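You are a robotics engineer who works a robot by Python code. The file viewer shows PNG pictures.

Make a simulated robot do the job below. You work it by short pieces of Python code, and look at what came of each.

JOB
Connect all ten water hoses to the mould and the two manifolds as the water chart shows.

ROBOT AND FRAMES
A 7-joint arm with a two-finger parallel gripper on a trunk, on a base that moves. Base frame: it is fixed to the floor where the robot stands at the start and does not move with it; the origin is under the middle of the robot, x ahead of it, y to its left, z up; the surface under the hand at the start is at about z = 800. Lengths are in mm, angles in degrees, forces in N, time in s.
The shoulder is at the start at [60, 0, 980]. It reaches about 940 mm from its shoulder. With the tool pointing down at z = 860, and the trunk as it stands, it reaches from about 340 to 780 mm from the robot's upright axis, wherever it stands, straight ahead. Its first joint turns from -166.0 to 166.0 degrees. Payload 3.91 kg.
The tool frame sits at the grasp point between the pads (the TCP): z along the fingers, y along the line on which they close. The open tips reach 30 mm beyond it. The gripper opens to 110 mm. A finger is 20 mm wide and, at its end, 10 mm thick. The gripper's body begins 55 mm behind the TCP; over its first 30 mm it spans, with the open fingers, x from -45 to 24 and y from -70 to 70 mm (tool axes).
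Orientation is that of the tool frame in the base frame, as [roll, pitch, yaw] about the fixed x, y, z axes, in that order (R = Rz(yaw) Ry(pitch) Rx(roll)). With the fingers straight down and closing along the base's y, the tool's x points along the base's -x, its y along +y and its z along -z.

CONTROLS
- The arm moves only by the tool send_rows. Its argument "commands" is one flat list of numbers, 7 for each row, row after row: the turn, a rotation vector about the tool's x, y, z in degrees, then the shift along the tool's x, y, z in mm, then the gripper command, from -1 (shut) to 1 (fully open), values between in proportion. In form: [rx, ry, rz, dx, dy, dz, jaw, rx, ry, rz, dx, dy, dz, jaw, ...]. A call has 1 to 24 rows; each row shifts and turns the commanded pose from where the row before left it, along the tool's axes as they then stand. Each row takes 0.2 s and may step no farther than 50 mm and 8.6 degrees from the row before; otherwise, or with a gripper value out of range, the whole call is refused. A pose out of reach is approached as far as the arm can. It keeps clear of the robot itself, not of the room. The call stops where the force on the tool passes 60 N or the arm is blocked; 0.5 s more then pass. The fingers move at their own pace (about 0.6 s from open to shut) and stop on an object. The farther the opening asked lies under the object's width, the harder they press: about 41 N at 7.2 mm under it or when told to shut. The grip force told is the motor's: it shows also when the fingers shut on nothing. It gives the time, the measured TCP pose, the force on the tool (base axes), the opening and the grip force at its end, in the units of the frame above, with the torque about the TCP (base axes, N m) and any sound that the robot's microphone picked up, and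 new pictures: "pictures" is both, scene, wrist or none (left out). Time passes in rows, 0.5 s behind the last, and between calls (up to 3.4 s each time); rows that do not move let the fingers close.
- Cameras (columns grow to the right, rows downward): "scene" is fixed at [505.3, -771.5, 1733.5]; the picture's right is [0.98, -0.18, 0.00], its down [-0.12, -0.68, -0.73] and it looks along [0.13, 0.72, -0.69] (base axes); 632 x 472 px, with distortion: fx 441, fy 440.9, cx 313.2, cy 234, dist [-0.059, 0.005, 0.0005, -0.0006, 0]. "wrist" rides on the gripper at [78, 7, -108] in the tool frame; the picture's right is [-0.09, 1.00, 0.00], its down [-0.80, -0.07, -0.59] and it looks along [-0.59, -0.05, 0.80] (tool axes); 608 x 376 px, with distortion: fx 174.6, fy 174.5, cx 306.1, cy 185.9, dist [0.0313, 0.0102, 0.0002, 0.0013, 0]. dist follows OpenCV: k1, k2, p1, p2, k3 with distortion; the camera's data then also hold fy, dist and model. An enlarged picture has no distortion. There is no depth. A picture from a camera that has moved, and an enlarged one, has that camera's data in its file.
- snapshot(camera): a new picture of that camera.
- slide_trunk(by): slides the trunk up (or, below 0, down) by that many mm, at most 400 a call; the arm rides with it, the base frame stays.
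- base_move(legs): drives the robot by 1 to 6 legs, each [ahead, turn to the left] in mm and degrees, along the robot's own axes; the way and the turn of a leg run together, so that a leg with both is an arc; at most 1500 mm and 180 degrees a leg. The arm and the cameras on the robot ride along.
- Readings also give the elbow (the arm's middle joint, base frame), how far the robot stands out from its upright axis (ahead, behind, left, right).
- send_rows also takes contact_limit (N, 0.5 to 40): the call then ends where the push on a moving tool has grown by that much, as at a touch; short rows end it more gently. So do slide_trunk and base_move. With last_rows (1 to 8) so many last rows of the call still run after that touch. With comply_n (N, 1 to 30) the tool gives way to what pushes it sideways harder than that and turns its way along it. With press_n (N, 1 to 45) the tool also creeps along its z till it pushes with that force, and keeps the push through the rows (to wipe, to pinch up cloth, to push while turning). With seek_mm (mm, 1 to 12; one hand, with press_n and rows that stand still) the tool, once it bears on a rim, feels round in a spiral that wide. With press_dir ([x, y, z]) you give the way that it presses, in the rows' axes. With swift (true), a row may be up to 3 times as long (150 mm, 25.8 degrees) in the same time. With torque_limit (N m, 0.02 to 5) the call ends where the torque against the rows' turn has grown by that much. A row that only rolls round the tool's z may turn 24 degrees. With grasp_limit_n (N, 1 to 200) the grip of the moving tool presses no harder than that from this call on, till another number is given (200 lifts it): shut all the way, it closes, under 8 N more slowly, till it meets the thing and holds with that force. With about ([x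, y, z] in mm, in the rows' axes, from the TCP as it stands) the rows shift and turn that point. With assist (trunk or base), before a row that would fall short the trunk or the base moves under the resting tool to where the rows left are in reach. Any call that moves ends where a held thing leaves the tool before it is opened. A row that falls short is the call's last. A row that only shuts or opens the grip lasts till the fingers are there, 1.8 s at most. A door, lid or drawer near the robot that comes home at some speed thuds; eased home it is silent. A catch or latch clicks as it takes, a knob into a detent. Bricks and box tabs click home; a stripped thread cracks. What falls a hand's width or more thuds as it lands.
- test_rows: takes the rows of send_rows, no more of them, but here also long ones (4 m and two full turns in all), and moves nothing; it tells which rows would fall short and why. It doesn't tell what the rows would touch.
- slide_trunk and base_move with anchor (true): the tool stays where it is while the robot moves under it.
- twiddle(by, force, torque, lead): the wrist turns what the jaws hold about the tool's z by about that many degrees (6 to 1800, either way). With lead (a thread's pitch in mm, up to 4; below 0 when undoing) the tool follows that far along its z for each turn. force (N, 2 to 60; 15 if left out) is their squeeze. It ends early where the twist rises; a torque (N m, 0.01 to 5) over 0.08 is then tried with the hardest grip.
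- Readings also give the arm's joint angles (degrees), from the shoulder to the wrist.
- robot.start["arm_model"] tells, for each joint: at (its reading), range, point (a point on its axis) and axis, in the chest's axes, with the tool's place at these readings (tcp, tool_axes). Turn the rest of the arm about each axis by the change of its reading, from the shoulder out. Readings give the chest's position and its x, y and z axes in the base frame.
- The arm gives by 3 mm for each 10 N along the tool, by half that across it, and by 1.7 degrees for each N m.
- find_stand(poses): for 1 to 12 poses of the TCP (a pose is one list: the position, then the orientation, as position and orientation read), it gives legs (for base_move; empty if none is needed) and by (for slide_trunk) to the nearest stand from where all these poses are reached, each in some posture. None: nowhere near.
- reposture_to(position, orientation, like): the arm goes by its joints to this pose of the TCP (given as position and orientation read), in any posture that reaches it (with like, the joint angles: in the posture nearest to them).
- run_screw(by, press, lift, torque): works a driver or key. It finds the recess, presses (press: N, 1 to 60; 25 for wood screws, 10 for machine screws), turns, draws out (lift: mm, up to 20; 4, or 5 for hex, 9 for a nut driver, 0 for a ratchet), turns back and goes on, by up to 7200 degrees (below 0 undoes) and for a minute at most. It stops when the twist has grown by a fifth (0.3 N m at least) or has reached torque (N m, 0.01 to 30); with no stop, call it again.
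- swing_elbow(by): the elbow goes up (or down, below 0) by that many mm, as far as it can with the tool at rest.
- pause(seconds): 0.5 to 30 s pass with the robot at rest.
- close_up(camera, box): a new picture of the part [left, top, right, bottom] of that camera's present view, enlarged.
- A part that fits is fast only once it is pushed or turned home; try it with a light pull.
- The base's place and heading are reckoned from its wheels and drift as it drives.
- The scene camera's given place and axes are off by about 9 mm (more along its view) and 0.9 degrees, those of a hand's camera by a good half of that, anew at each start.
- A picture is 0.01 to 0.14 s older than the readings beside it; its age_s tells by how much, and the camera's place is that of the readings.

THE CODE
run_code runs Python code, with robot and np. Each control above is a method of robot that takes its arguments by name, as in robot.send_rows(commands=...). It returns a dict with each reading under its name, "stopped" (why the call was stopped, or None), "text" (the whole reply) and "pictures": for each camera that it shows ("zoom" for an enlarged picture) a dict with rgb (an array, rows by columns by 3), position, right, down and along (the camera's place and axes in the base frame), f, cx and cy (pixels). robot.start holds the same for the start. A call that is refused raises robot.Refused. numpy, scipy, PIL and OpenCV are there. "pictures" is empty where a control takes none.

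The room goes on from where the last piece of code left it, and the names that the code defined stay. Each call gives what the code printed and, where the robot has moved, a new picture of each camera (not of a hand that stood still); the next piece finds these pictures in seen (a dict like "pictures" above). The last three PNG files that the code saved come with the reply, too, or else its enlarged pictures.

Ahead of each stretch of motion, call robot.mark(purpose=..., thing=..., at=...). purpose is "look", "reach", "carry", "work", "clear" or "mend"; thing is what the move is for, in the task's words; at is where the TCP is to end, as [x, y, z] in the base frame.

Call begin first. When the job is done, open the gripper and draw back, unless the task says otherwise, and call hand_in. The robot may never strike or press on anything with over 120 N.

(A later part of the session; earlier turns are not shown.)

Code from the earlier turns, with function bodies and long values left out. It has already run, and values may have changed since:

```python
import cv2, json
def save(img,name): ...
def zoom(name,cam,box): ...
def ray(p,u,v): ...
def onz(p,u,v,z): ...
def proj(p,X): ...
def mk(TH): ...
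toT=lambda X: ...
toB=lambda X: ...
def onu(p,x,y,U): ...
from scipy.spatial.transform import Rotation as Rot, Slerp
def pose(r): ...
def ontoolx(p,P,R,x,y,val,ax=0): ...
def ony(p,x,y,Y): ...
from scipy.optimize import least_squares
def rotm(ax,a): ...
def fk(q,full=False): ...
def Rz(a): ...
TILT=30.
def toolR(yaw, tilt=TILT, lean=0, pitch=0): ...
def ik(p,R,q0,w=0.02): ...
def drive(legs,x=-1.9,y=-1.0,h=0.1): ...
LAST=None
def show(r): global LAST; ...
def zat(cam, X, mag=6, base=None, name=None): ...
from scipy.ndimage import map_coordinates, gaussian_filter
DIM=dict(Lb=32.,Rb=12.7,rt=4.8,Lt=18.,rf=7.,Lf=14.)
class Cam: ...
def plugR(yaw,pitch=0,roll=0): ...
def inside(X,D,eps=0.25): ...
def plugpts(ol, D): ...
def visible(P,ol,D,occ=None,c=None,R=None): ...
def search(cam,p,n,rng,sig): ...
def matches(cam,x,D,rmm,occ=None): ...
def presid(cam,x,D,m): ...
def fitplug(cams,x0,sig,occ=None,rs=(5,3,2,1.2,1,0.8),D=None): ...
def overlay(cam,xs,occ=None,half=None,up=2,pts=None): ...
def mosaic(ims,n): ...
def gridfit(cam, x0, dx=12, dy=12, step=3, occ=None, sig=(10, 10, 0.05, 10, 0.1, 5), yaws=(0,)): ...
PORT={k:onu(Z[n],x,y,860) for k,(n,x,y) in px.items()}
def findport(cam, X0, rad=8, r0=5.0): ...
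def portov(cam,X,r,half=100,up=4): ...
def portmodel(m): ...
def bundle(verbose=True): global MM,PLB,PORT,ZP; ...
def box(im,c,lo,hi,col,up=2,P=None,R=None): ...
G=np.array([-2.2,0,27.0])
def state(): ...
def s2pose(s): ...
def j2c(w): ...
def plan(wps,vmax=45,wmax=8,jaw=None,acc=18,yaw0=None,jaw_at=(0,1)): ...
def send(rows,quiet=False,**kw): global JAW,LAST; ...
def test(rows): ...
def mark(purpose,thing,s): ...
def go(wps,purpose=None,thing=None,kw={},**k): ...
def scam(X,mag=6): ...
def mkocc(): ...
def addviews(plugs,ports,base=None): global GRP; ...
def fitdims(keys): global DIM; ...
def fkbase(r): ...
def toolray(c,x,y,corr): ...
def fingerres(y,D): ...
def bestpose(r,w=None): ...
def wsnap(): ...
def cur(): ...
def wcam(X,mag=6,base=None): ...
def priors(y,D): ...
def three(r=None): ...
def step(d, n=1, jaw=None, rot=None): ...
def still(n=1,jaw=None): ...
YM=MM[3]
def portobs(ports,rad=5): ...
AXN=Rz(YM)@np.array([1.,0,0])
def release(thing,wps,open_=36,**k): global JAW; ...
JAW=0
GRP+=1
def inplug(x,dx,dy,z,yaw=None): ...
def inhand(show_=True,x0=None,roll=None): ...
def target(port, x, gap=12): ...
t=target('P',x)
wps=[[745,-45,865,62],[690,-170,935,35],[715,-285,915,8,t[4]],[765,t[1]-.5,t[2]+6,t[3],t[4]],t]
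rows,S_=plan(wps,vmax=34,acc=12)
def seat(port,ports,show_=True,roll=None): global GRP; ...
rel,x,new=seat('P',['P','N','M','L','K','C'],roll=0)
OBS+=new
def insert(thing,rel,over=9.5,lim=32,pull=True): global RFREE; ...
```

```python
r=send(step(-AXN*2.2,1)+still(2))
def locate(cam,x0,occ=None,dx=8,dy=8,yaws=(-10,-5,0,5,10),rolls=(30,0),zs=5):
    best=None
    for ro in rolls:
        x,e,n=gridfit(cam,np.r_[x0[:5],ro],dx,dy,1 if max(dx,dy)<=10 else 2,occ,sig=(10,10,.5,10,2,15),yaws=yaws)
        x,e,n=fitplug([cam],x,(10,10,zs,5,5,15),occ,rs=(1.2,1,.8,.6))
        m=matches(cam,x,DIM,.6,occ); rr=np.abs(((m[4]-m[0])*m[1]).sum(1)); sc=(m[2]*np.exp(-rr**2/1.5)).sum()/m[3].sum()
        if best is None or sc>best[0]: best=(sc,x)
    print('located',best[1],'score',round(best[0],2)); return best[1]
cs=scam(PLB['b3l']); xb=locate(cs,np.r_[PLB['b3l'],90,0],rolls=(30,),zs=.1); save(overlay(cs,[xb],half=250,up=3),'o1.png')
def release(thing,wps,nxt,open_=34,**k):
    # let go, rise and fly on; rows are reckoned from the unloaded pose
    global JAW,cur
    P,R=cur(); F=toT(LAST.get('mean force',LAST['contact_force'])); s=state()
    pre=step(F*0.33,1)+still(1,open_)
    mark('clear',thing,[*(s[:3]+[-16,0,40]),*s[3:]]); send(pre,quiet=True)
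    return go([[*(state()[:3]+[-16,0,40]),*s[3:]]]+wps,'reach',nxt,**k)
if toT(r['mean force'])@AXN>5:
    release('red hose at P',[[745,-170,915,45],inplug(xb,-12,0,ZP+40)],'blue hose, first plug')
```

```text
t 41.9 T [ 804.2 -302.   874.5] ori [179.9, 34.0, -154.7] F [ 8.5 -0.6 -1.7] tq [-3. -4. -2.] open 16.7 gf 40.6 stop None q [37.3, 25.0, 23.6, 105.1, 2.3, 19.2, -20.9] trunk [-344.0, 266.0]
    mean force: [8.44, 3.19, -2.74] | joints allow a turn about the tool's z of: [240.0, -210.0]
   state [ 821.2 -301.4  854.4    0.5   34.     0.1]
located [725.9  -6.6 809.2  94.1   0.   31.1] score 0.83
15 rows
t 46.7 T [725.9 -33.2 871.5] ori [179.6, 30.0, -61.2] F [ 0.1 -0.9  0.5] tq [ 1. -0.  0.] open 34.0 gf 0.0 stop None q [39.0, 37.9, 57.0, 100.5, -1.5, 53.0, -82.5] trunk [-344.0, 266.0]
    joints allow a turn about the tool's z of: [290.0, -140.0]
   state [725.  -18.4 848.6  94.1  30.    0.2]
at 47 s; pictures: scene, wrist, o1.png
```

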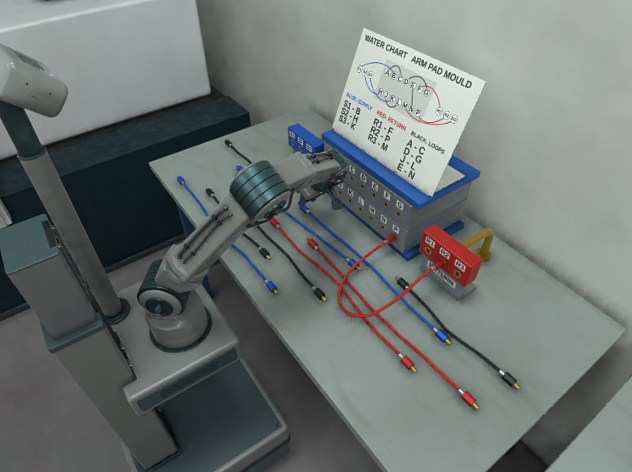

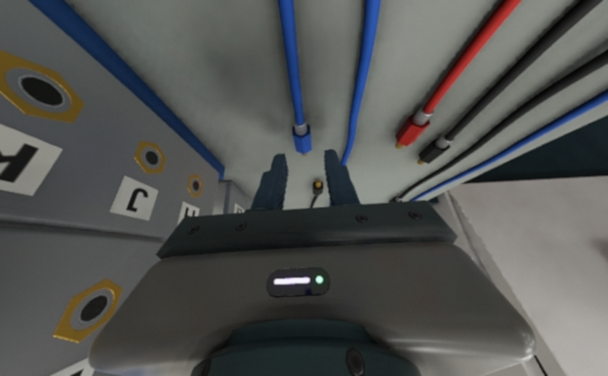

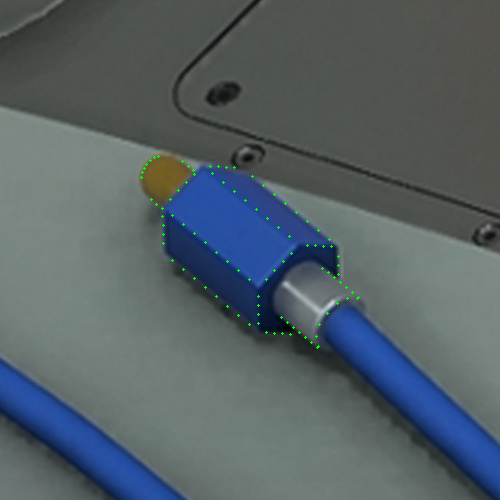

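```python
def look(x0,**k):
    c=wcam(x0[:3],4.5); occ=mkocc(); x=locate(c,x0,occ,**k); save(overlay(c,[x],occ),'o2.png'); return x
def grasp(x,thing,z=None,tilt=None,dx=-0.5,dy=0,lean=0,yaw=None):
    global JAW
    z=max(ZP+1.0,x[2]+0.0) if z is None else z
    tilt=TILT if tilt is None else tilt
    t=[*inplug(x,dx,dy,z,yaw),tilt,lean]; m=[*inplug(x,dx-3,dy,z+16,yaw),tilt,lean]
    rows,_=plan([m,t],vmax=18,acc=7); mark('reach',thing,t)
    r=send(np.vstack([rows,still(1),still(1,0),still(1,0)]))
    return inhand()
xb=look(xb,rolls=(30,))
x=grasp(xb,'blue hose, first plug')
```

```text
located [726.9  -6.1 809.3  94.1   0.3  29.4] score 0.76
t 49.0 T [729.7 -22.9 831.8] ori [179.7, 30.0, -61.3] F [-0.4 -0.5 -0.3] tq [-4. -1.  0.] open 19.4 gf 40.8 stop None q [35.7, 41.4, 54.4, 101.8, -3.5, 48.0, -81.9] trunk [-344.0, 266.0]
    mean force: [-0.11, -0.25, 0.55] | joints allow a turn about the tool's z of: [290.0, -140.0]
   state [729.8  -7.3 810.2  94.   30.    0.2]
plug [730.1  -7.3 810.5  93.4  -0.9  31.8] score 0.69 0.38 84 in tool [-2.4 -0.3 26.7]
at 49 s; pictures: scene, wrist, o2.png, o1.png
```

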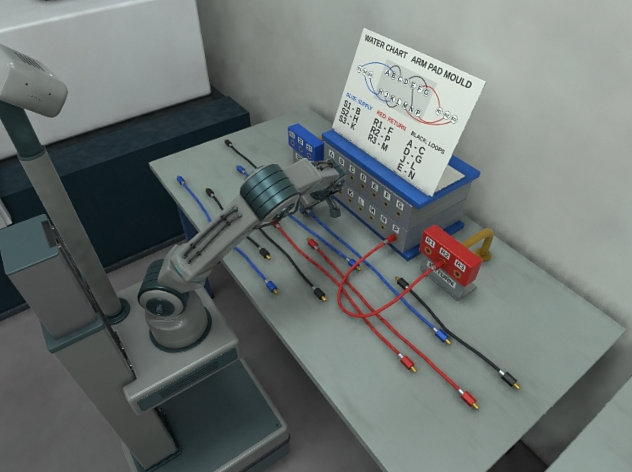

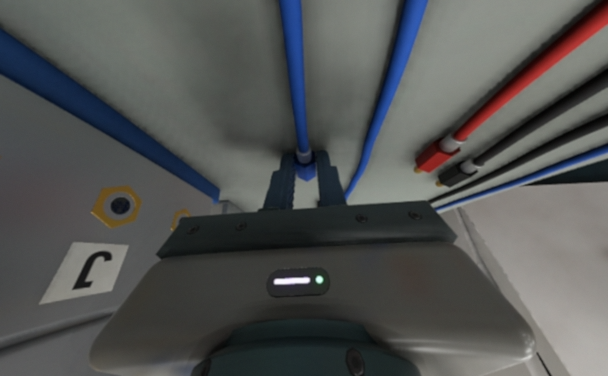

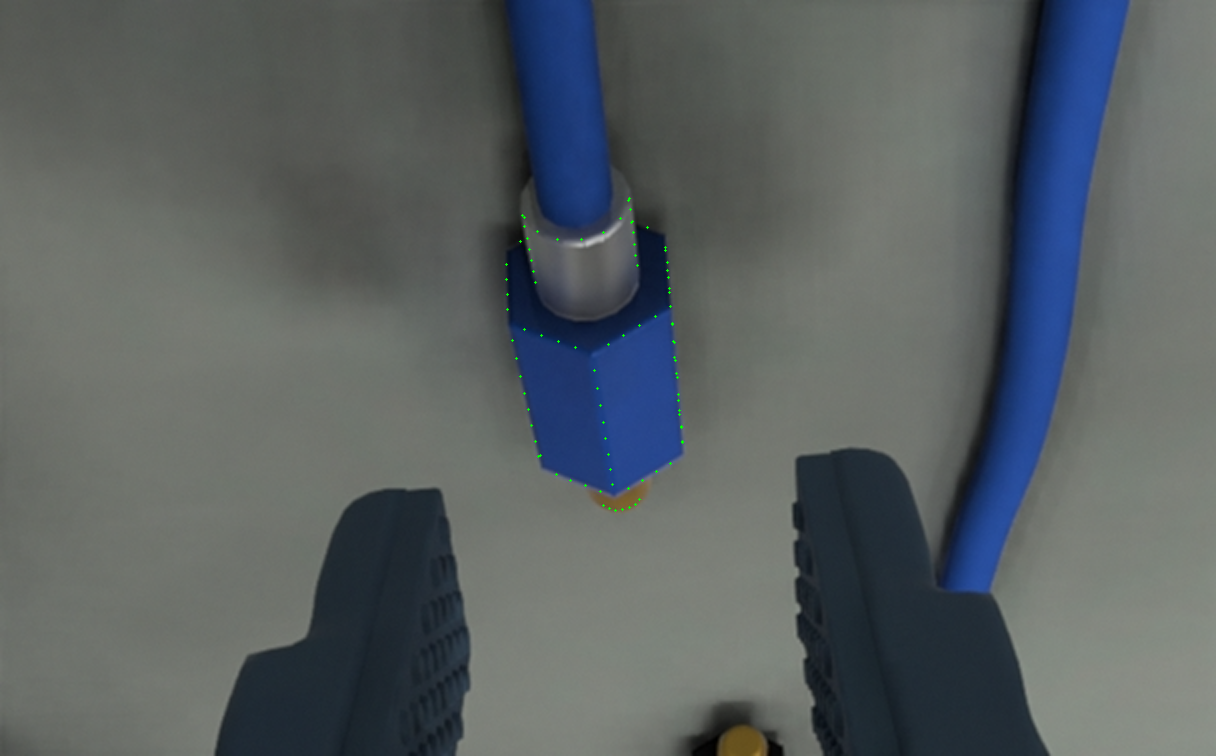

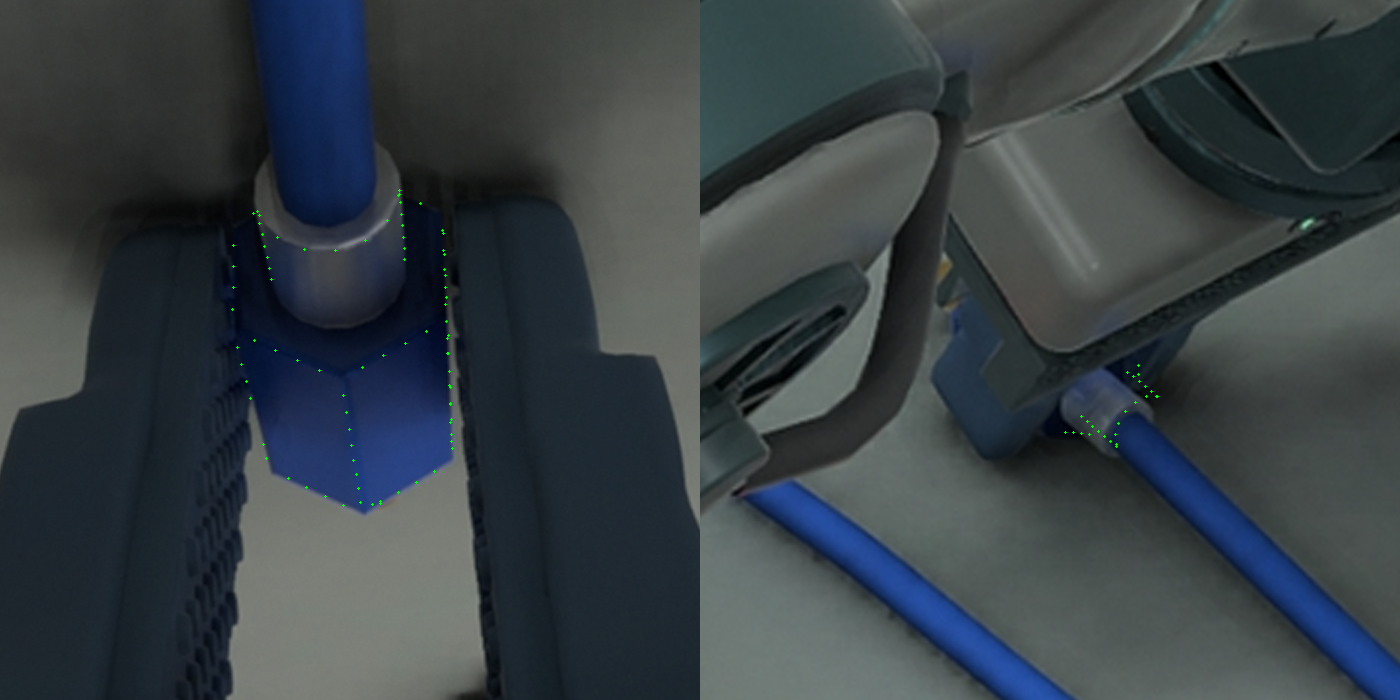

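```python
t=target('S3',x); print(np.array(t))
wps=[[738,25,845,90],[752,180,915,72],[748,285,945,40],[745,200,925,12],[768,t[1]+2,t[2]+2,t[3],t[4]],t]
rows,S_=plan(wps,vmax=36,acc=12); test(rows)
r=go(wps,'carry','blue hose to port S3',vmax=36,acc=12)
rel,x,new=seat('S3',['S1','S2','H','J','A','B'],roll=30)
```

```text
[790.6 118.4 899.9   1.3  30.9   0. ]
test 19 every row is in reach
19 rows
t 53.3 T [774.7 119.  920.5] ori [-179.9, 30.9, -153.9] F [ 0.3  0.5 -0.9] tq [-6. -4. -2.] open 19.4 gf 40.8 stop None q [-30.9, 23.8, 0.2, 94.8, -25.7, 36.8, 47.2] trunk [-344.0, 266.0]
    joints allow a turn about the tool's z of: [190.0, -240.0]
   state [790.5 118.5 899.3   1.3  30.9  -0.1]
S1 [ 0.  -1.4 -0. ] 4.92 0.05 ; S2 [ 0.  -1.6 -0. ] 4.91 0.04 ; H [ 0.  -1.3 -0.1] 4.86 0.04 ; J [ 0.  -1.3 -0.1] 4.84 0.05 ; A [ 0.  -3.2  1.6] 4.14 0.32 BAD; B [ 0.  -1.2 -0.3] 4.84 0.05 ; 
plug [790.6 118.2 899.7   1.5   1.4  30.4] score 0.69 0.3 86 in tool [-2.4 -0.3 26.7]
cam shift [ 0.2 -1.4 -0.2] port-tip (along, left, up) [12.18, -1.76, -0.32] yaw 0.5 pitch 1.4
at 54 s; pictures: scene, wrist, o1.png
```

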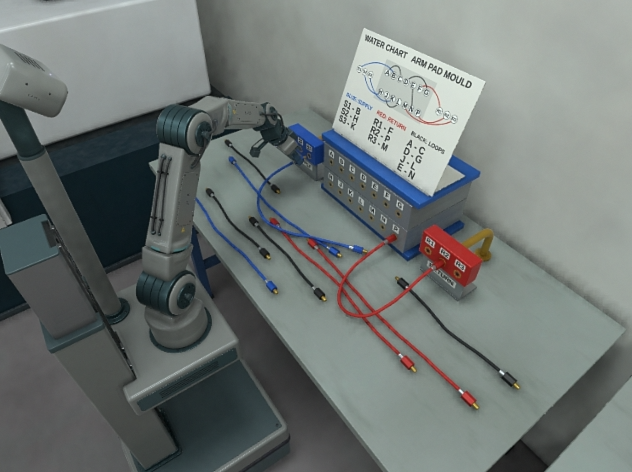

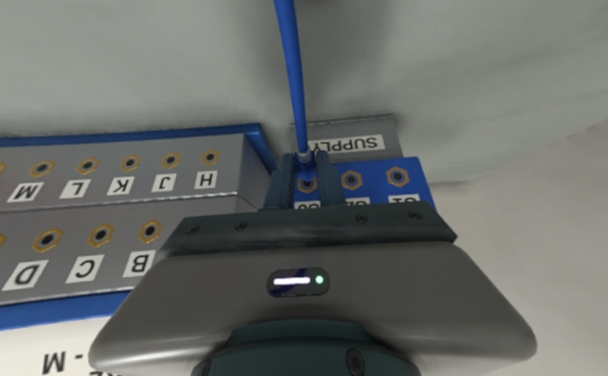

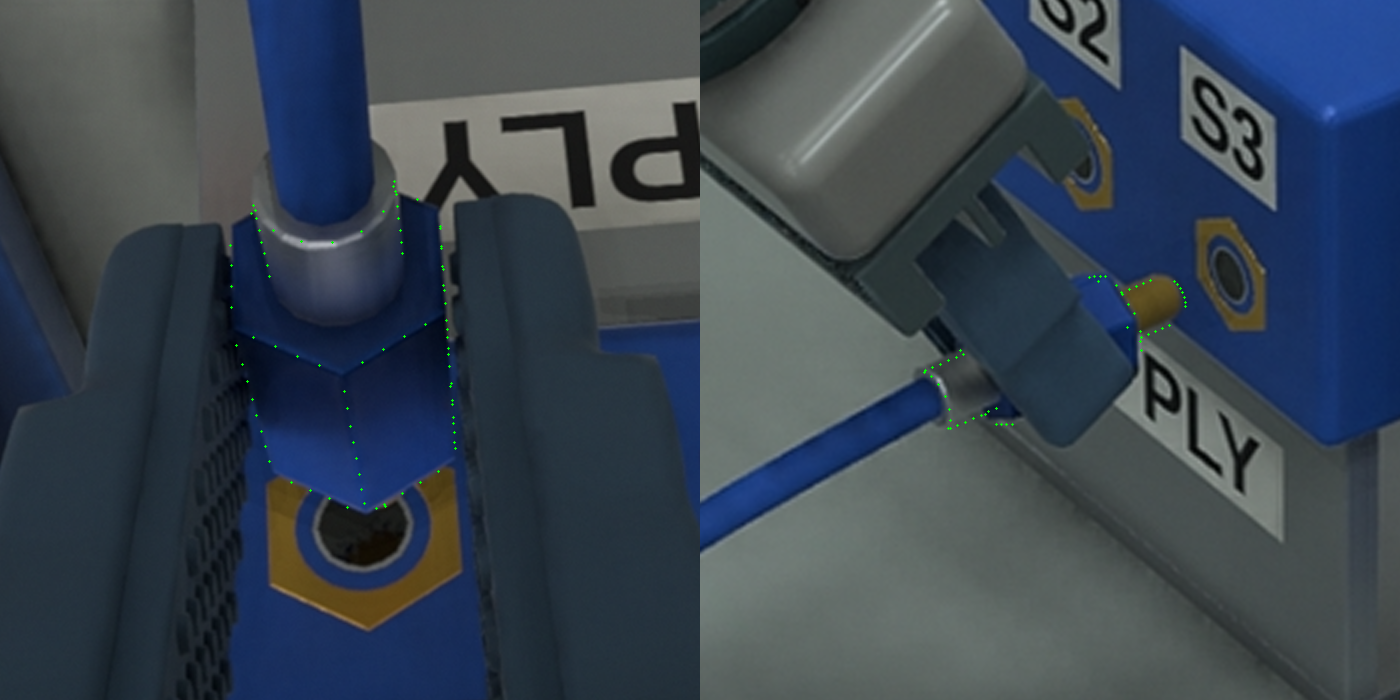

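```python
def insert(thing,rel,over=9.0,lim=32,pull=True):
    s=state(); tot=rel[0]+14+over; Rm=Rz(YM)
    mark('work',thing,[*(s[:3]+Rm@[rel[0]+14,rel[1],rel[2]]),*s[3:]])
    a=min(5,rel[0]*.45); n=int(np.ceil((tot-a)/4.5))
    r=send(step(Rm@[a,rel[1],rel[2]])+step(AXN*(tot-a),n),contact_limit=lim)
    adv=(state()[:3]-s[:3])@AXN; snap='snap' in r['text']; print('advance',round(adv,1),'of',round(rel[0]+14,1),'snap',snap)
    if snap and pull:
        F=-(toT(r['contact_force'])@AXN); s1=state(); back=F*0.40+5.2
        mark('work','light pull on '+thing,[*(s1[:3]-AXN),*s[3:]])
        r=send(step(-AXN*back,3)+still(2)); print('pull: moved',round((state()[:3]-s1[:3])@AXN,1),'force',round(toT(r['mean force'])@AXN,1))
    return snap
insert('blue hose into port S3',rel)
zoom('s','scene',[215,140,405,282]);
def topview(name='top.png',z=810,box=(420,880,-800,560),sc=1.0,tiles=None):
    # scene pictures laid onto the table plane: mould at the top, robot's left at the left
    U,V=np.meshgrid(np.arange(box[1],box[0],-1/sc),np.arange(box[3],box[2],-1/sc),indexing='ij'); X=np.stack([U.ravel(),V.ravel(),np.full(U.size,z)],1)
    out=np.zeros((U.size,3),np.uint8); done=np.zeros(U.size,bool)
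    for b in [[140,110,340,260],[270,110,470,260],[160,220,360,370],[300,220,500,370],[360,290,590,460],[130,100,632,472]]:
        c=Cam(robot.close_up(camera='scene',box=b)['pictures']['zoom'],'scene'); p=c.p(X)
        ok=(p[:,0]>1)&(p[:,0]<c.rgb.shape[1]-2)&(p[:,1]>1)&(p[:,1]<c.rgb.shape[0]-2)&~done
        for k in range(3): out[ok,k]=map_coordinates(c.rgb[...,k],[p[ok,1],p[ok,0]],order=1)
        done|=ok
    im=out.reshape(*U.shape,3).copy()
    for u in range(500,900,100):
        y=int((box[1]-u)*sc); cv2.putText(im,str(u),(2,y+4),0,.45,(255,255,0),1)
        for v in range(-700,600,100): cv2.drawMarker(im,(int((box[3]-v)*sc),y),(255,255,0),0,7,1)
    for v in range(-700,600,100): cv2.putText(im,str(v),(int((box[3]-v)*sc)-14,im.shape[0]-5),0,.45,(255,255,0),1)
    save(im,name)
topview()
```

```text
t 55.5 T [801.5 117.5 923.3] ori [-179.8, 30.1, -153.8] F [-15.9  -0.4   0. ] tq [ -5.  37. -12.] open 19.4 gf 40.8 stop None q [-28.2, 27.5, 1.5, 88.6, -23.2, 39.5, 43.1] trunk [-344.0, 266.0]
    joints allow a turn about the tool's z of: [190.0, -240.0] | heard: snap
   state [816.8 118.3 900.    1.2  30.   -0.2]
advance 26.3 of 26.2 snap True
t 56.6 T [801.2 117.7 921.6] ori [179.7, 31.4, -153.9] F [8.3 3.2 0.5] tq [ 10. -12.   7.] open 19.4 gf 40.6 stop None q [-29.1, 26.4, 0.7, 90.7, -24.4, 37.0, 44.5] trunk [-344.0, 266.0]
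    mean force: [5.04, 6.12, -0.26] | joints allow a turn about the tool's z of: [190.0, -240.0]
   state [816.9 117.9 900.4   1.4  31.4   0.2]
pull: moved 0.1 force 7.2
at 57 s; pictures: scene, wrist, s.png, top.png
```

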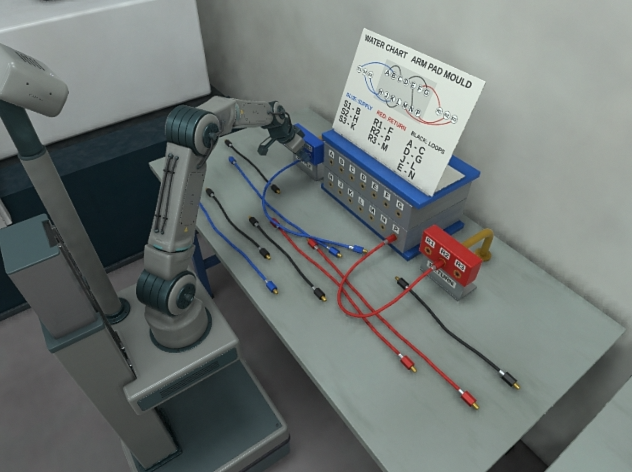

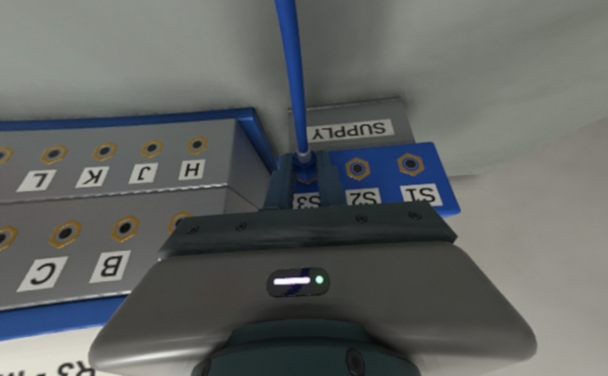

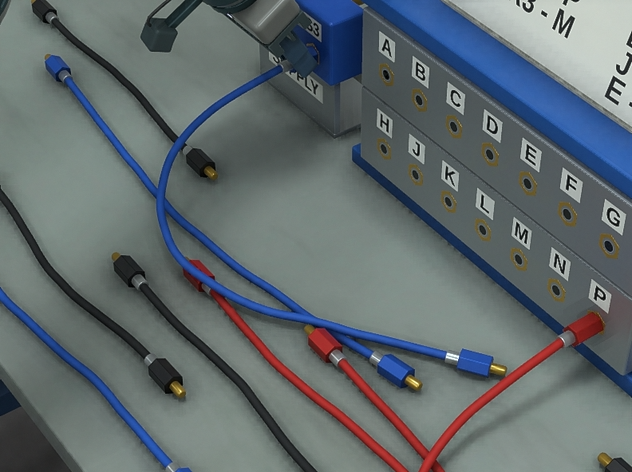

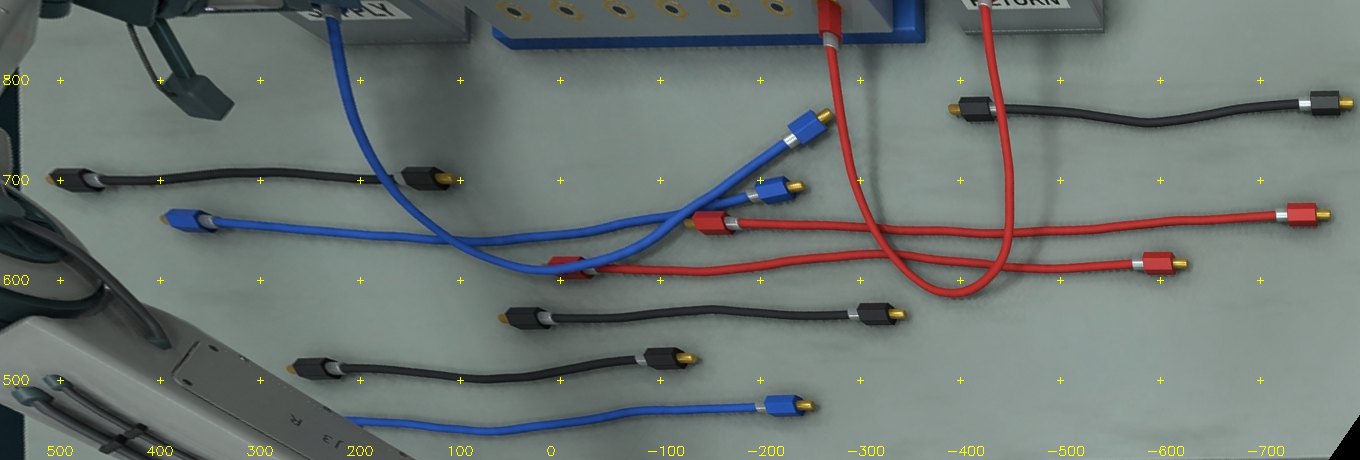

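```python
cs=scam([755,-248,810]); xb=locate(cs,np.array([755,-248,810,-58,-2]),rolls=(30,0,15,45),zs=1); save(overlay(cs,[xb],half=250,up=3),'o1.png')
release('blue hose at S3',[[755,-60,950,-25],inplug(xb,-12,0,ZP+40)],'blue hose, second plug')
xb=look(xb,rolls=(xb[5],))
```

```text
located [ 752.6 -248.   809.9  -52.8   -2.9    2.3] score 0.72
12 rows
t 60.2 T [ 735. -225.  871.] ori [179.7, 29.7, 151.8] F [ 0.5 -0.   0.1] tq [3. 4. 2.] open 34.0 gf 0.1 stop None q [-17.2, 18.9, -19.9, 112.8, -30.5, 34.3, 75.6] trunk [-344.0, 266.0]
    joints allow a turn about the tool's z of: [180.0, -270.0]
   state [ 743.7 -236.8  849.3  -52.9   29.7    0.2]
located [ 751.4 -249.8  810.5  -54.6   -0.5    6.3] score 0.76
at 60 s; pictures: scene, wrist, o1.png, o2.png
```

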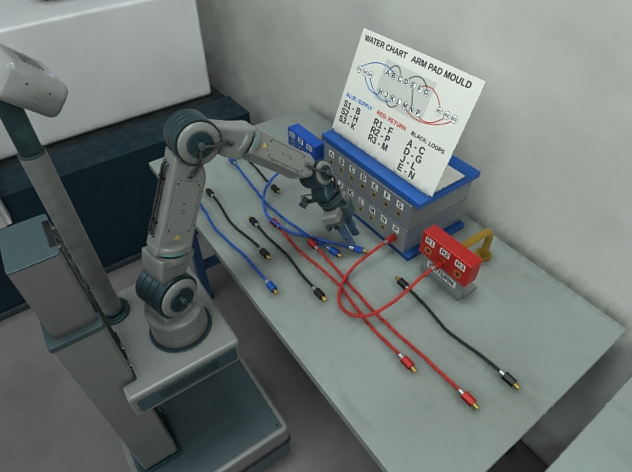

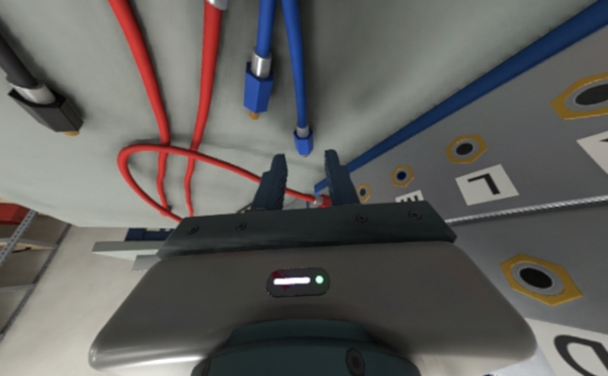

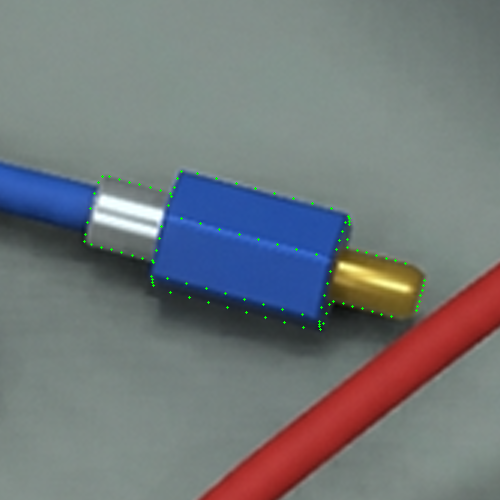

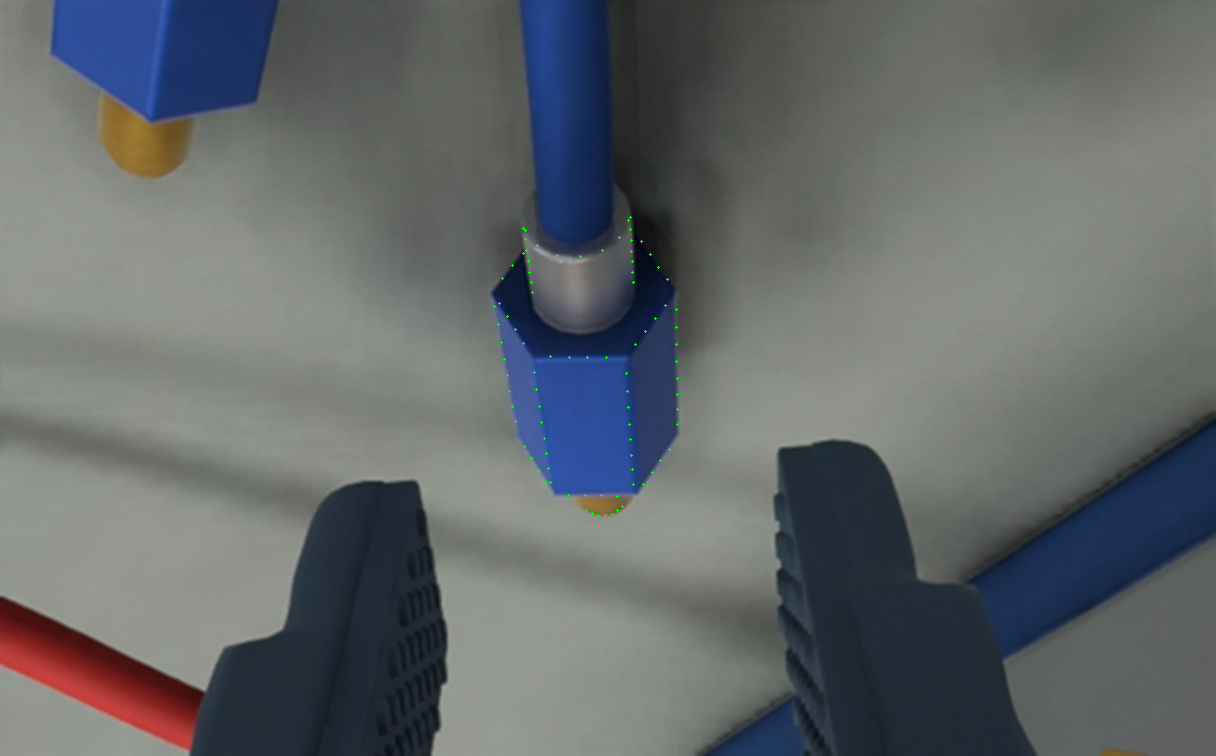

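```python
x=grasp(xb,'blue hose, second plug',z=ZP+1.2)
```

```text
t 62.2 T [ 744.5 -236.3  831.9] ori [-180.0, 29.9, 150.2] F [0.3 0.7 1. ] tq [ 2. -1.  1.] open 17.0 gf 40.9 stop None q [-17.1, 24.5, -21.5, 112.8, -31.6, 29.6, 79.1] trunk [-344.0, 266.0]
    mean force: [-0.2, 0.1, 0.74] | joints allow a turn about the tool's z of: [170.0, -270.0]
   state [ 752.9 -249.1  809.4  -54.6   30.    -0.1]
plug [ 750.9 -246.7  811.9  -54.6   -2.1    1.9] score 0.65 0.48 64 in tool [-0.8 -0.3 23.2]
at 62 s; pictures: scene, wrist, o1.png
```

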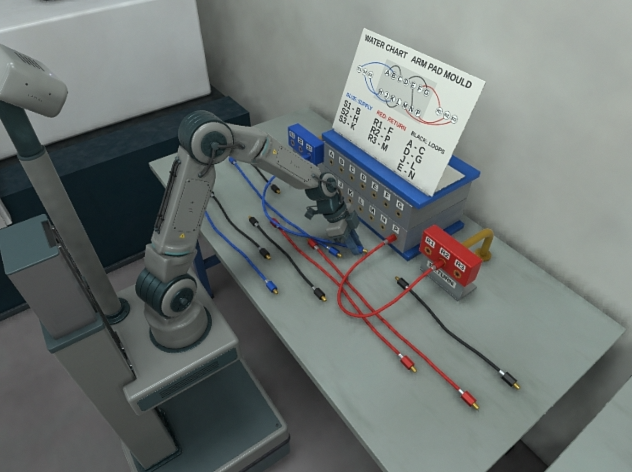

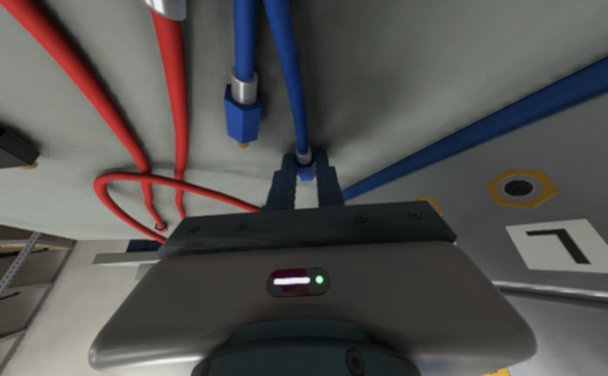

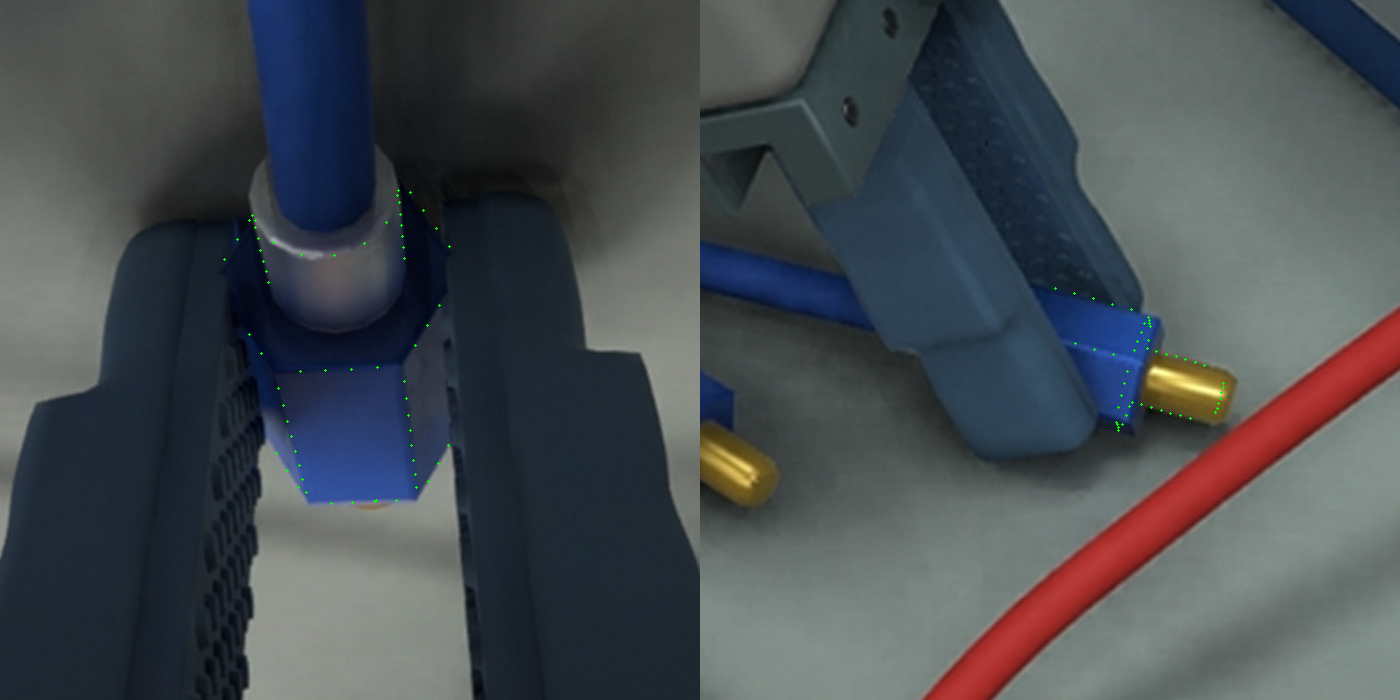

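```python
def mkocc():
    P,R=cur(); w=LAST['opening']/2
    def occ(X):
        Y=(X-P)@R; x=Y[...,0]; ax=np.abs(x); ay=np.abs(Y[...,1]); z=Y[...,2]
        return ((ax<11.5)&(ay>w-.4)&(ay<w+np.where(z<8,17,11.5))&(z<31.5)&(z>-56))|((ax<25.5)&(ay<57)&(z<-52)&(z>-100))|((x<0)&(x>-46)&(ay<18)&(z<-54)&(z>-100))|((np.hypot(x,ay)<42)&(z<-98)&(z>-200))
    return occ
def brass(cam,x):
    # share of the tip's visible side that shows as brass
    R=plugR(*x[3:6]); pts=np.array([x[:3]+R[:,0]*a+d for a in (20,22,24,26) for d in ([0,0,0],[0,0,1.5],[0,0,-1.5])]); p=np.round(cam.p(pts)).astype(int)
    c=cam.rgb[np.clip(p[:,1],0,471),np.clip(p[:,0],0,631)].astype(float); return np.mean((c[:,0]>c[:,2]*1.6)&(c[:,1]>c[:,2]*1.3)&(c[:,1]>.55*c[:,0]))
def joint(x,d=np.zeros(3),show_=True):
    # x in the hand camera's frame; d: shift of the ports as that camera sees them
    occ=mkocc(); P,R=cur(); c=wcam(x[:3],5); cs=scam(x[:3]+[0,0,10]); cs.o=cs.o+d
    b=brass(cs,x); x2=x
    if b>0.6:
        x2,e,n=fitplug([c,cs,cs],x,(10,10,10,3,3,5),occ,rs=(3,2,1.2,1,.8,.6)); print('joint',x2,round(e,2),'in tool',R.T@(x2[:3]-P))
    else: print('tip hidden from scene',b)
    if show_: save(mosaic([overlay(c,[x2],occ,half=350),overlay(cs,[x2],occ,half=350,up=3)],2),'o1.png')
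    return x2
def seat(port,ports,roll=None):
    global GRP
    GRP+=1
    new,ims=portobs(ports)
    def f(y): return np.r_[np.concatenate([(o[0].p(PORT[o[1]]+y)[0]-o[2])/.7 for o in new]),y/1.5]
    d=least_squares(f,np.zeros(3),loss='soft_l1').x if new else np.zeros(3)
    x=inhand(False,roll=roll)
    for k in range(2):
        a=plugR(*x[3:6])[:,0]; tip=x[:3]+a*28; rel=Rz(YM).T@(PORT[port]+d-tip)
        print('cam shift',d,'port-tip (along, left, up)',np.round(rel,2).tolist(),'yaw',round(x[3]-YM,1),'pitch',round(x[4],1))
        if k==0: x=joint(x,d)
    return rel,x,new
x=joint(x)
t=target('K',x); print(np.array(t))
wps=[[742,-225,845,-50],[740,-150,895,-22],[762,t[1]-2,t[2]+12,t[3]-2,t[4]],t]
r=go(wps,'carry','blue hose to port K',vmax=32,acc=12)
rel,x,new=seat('K',['H','J','L','M','N','A','E'],roll=0)
```

```text
joint [ 752.2 -248.4  810.9  -53.8   -1.5    3.3] 0.48 in tool [-2.2 -0.1 25.2]
[ 795.3 -101.8  853.8    0.4   31.5    0. ]
11 rows
t 65.0 T [ 780.4 -102.5  876.3] ori [179.9, 31.5, -155.0] F [ 0.  -0.1 -0.6] tq [ 2.  0. -2.] open 17.0 gf 40.5 stop None q [-4.7, 18.1, 1.4, 112.2, -10.7, 18.7, 15.0] trunk [-344.0, 266.0]
    joints allow a turn about the tool's z of: [220.0, -230.0]
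   state [ 796.4 -101.8  854.3    0.2   31.4    0. ]
H [ 0.  -0.2  0.2] 4.92 0.05 ; J [ 0.  -0.2  0.2] 4.92 0.05 ; L [ 0.  -0.   0.3] 4.88 0.04 ; M [0.  0.  0.3] 4.87 0.05 ; N [0.  0.  0.3] 4.86 0.05 ; A [ 0.  -0.1 -1. ] 3.95 0.58 BAD; E [ 0.   1.5 -3.2] 4.24 0.78 BAD; 
plug [ 794.5 -102.1  856.4    0.1    4.6    1.1] score 0.68 0.5 68 in tool [-1.7 -0.3 24.2]
cam shift [ 0.2 -0.1  0.2] port-tip (along, left, up) [12.07, 0.49, -3.13] yaw -0.9 pitch 4.6
joint [ 794.9 -102.2  856.2   -0.     4.5    1. ] 0.5 in tool [-1.9 -0.3 24.6]
cam shift [ 0.2 -0.1  0.2] port-tip (along, left, up) [11.69, 0.58, -2.87] yaw -1.0 pitch 4.5
at 65 s; pictures: scene, wrist, o1.png
```

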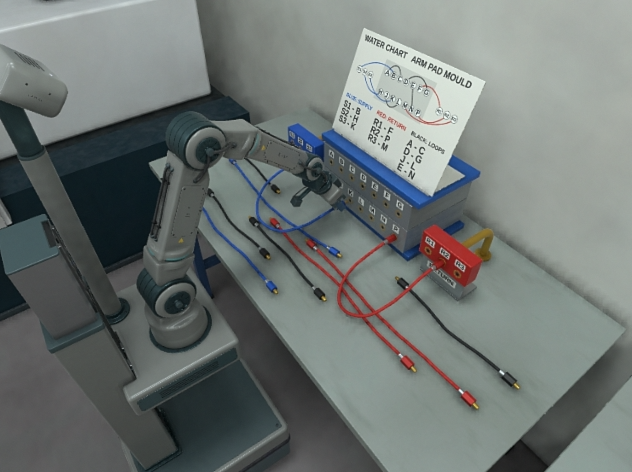

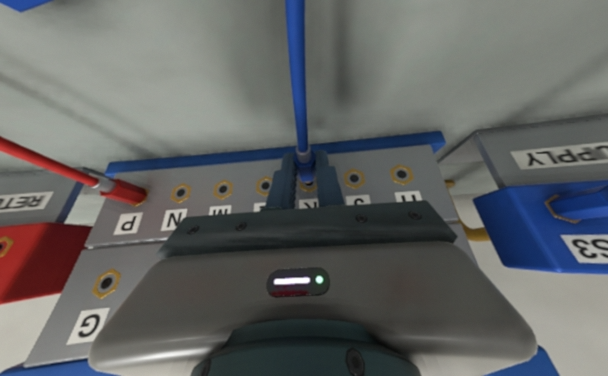

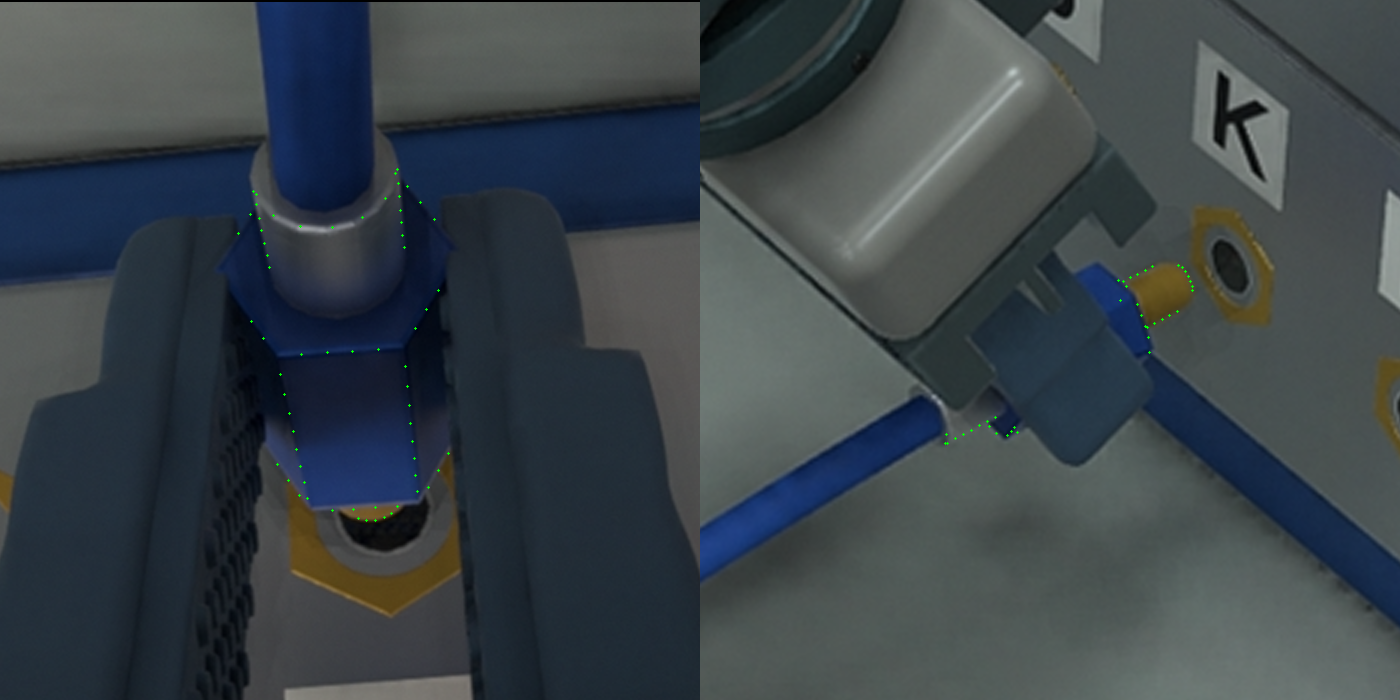

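```python
def insert(thing,rel,x,over=9.0,lim=32,pull=True):
    s=state(); P,R=cur(); tot=rel[0]+14+over; Rm=Rz(YM)
    mark('work',thing,[*(s[:3]+Rm@[rel[0]+14,rel[1],rel[2]]),*s[3:]])
    ax=plugR(*x[3:6])[:,0]; tip=x[:3]+ax*28; rv=np.cross(ax,AXN); ang=np.degrees(np.linalg.norm(rv))
    rv=rv*(1 if ang>1.5 else 0); dR=Rot.from_rotvec(rv).as_matrix()
    a=min(4,rel[0]*.35); P2=tip+dR@(P-tip)+Rm@[a,rel[1],rel[2]]; R2=dR@R; j=j2c(JAW)
    m=2 if (ang>3 or np.hypot(*rel[1:])>3) else 1; rows=[]; Pp,Rp=P,R
    for i in range(m):
        Ri=Rot.from_rotvec(rv*(i+1)/m).as_matrix()@R; Pi=P+(P2-P)*(i+1)/m
        rows.append([*np.degrees(Rot.from_matrix(Rp.T@Ri).as_rotvec()),*(Rp.T@(Pi-Pp)),j]); Pp,Rp=Pi,Ri
    n=int(np.ceil((tot-a)/4.5)); rows+=[[0,0,0,*(R2.T@AXN*(tot-a)/n),j]]*n
    g=R.T@(x[:3]-P); r=send(rows,contact_limit=lim)
    P3,R3=cur(); adv=(P3+R3@g-x[:3])@AXN; snap='snap' in r['text']; print('advance',round(adv,1),'of',round(rel[0]+14,1),'snap',snap)
    if snap and pull:
        F=-(toT(r['contact_force'])@AXN); s1=state(); back=F*0.40+5.2
        mark('work','light pull on '+thing,[*(s1[:3]-AXN),*s1[3:]])
        r=send(step(-AXN*back,3)+still(2)); print('pull: moved',round((state()[:3]-s1[:3])@AXN,1),'force',round(toT(r['mean force'])@AXN,1))
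    return snap
insert('blue hose into port K',rel,x)
topview()
```

```text
t 67.1 T [ 808.1 -102.2  876.4] ori [180.0, 26.6, -154.0] F [-19.6  -1.2   2.3] tq [-2. 16. -5.] open 17.0 gf 40.7 stop None q [-1.6, 23.2, 4.6, 102.7, -7.7, 28.0, 10.2] trunk [-344.0, 266.0]
    joints allow a turn about the tool's z of: [220.0, -220.0] | heard: snap
   state [ 822.  -102.1  853.6    1.2   26.5    0. ]
advance 25.8 of 25.7 snap True
t 68.3 T [ 806.  -101.7  876.1] ori [179.9, 27.7, -154.0] F [10.8 -1.  -1. ] tq [ -2. -23.  -6.] open 17.0 gf 41.5 stop None q [-1.8, 22.3, 4.3, 104.4, -8.0, 25.9, 10.6] trunk [-344.0, 266.0]
    mean force: [10.03, 4.06, -1.07] | joints allow a turn about the tool's z of: [220.0, -230.0]
   state [ 821.2 -101.5  853.3    1.2   27.7    0.1]
pull: moved -0.8 force 10.8
at 68 s; pictures: scene, wrist, top.png
```

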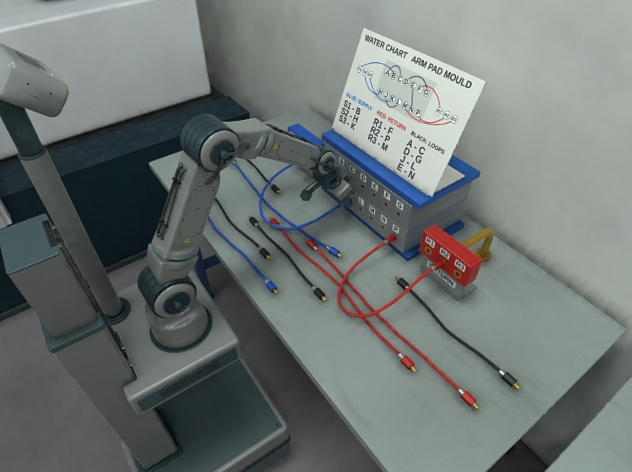

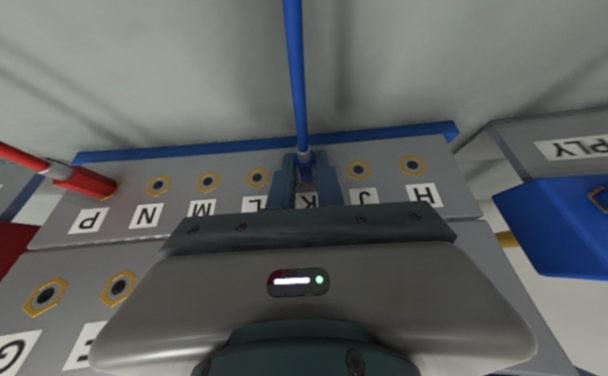

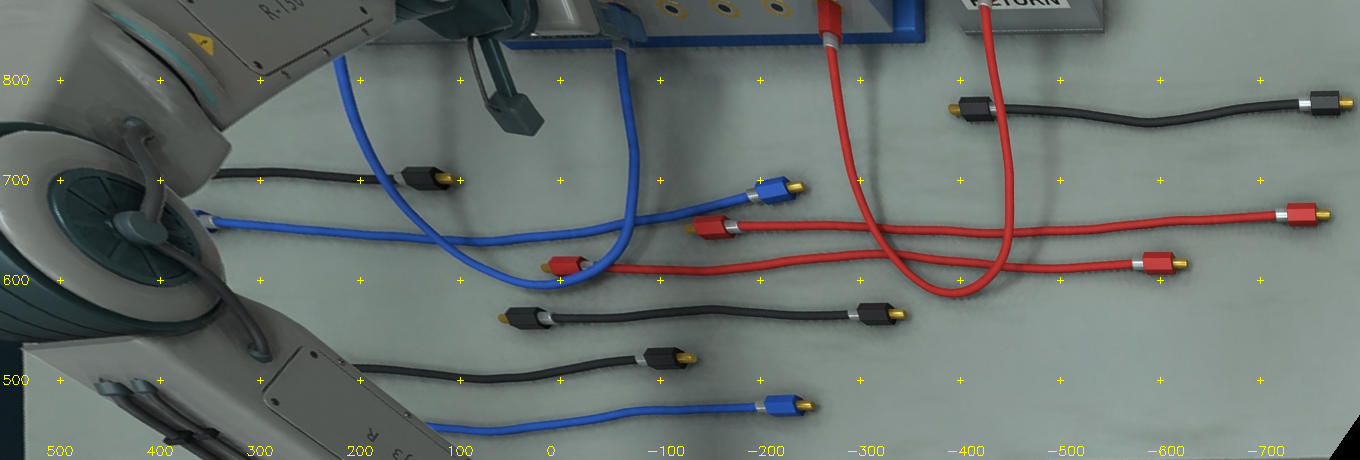

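```python
cs=scam([690,-215,810]); xb=locate(cs,np.array([690,-215,809.3,-82,0]),rolls=(30,0),zs=.5); save(overlay(cs,[xb],half=250,up=3),'o1.png')
release('blue hose at K',[[735,-160,900,-45],inplug(xb,-12,0,ZP+40)],'second blue hose, first plug',open_=32)
xb=look(xb,rolls=(xb[5],))
```

```text
located [ 690.  -215.5  809.2  -79.2    0.8   30.9] score 0.88
13 rows
t 72.2 T [ 686.7 -187.3  870.6] ori [-179.9, 29.8, 125.8] F [ 0.5 -0.3 -0.6] tq [-2.  1. -2.] open 31.8 gf 0.0 stop None q [-23.2, 18.5, -17.9, 113.3, -31.7, 51.1, 105.9] trunk [-344.0, 266.0]
    joints allow a turn about the tool's z of: [150.0, -290.0]
   state [ 688.8 -202.4  848.9  -79.    29.8   -0.2]
located [ 689.3 -216.1  809.2  -78.7    0.2   28.7] score 0.73
at 72 s; pictures: scene, wrist, o1.png, o2.png
```

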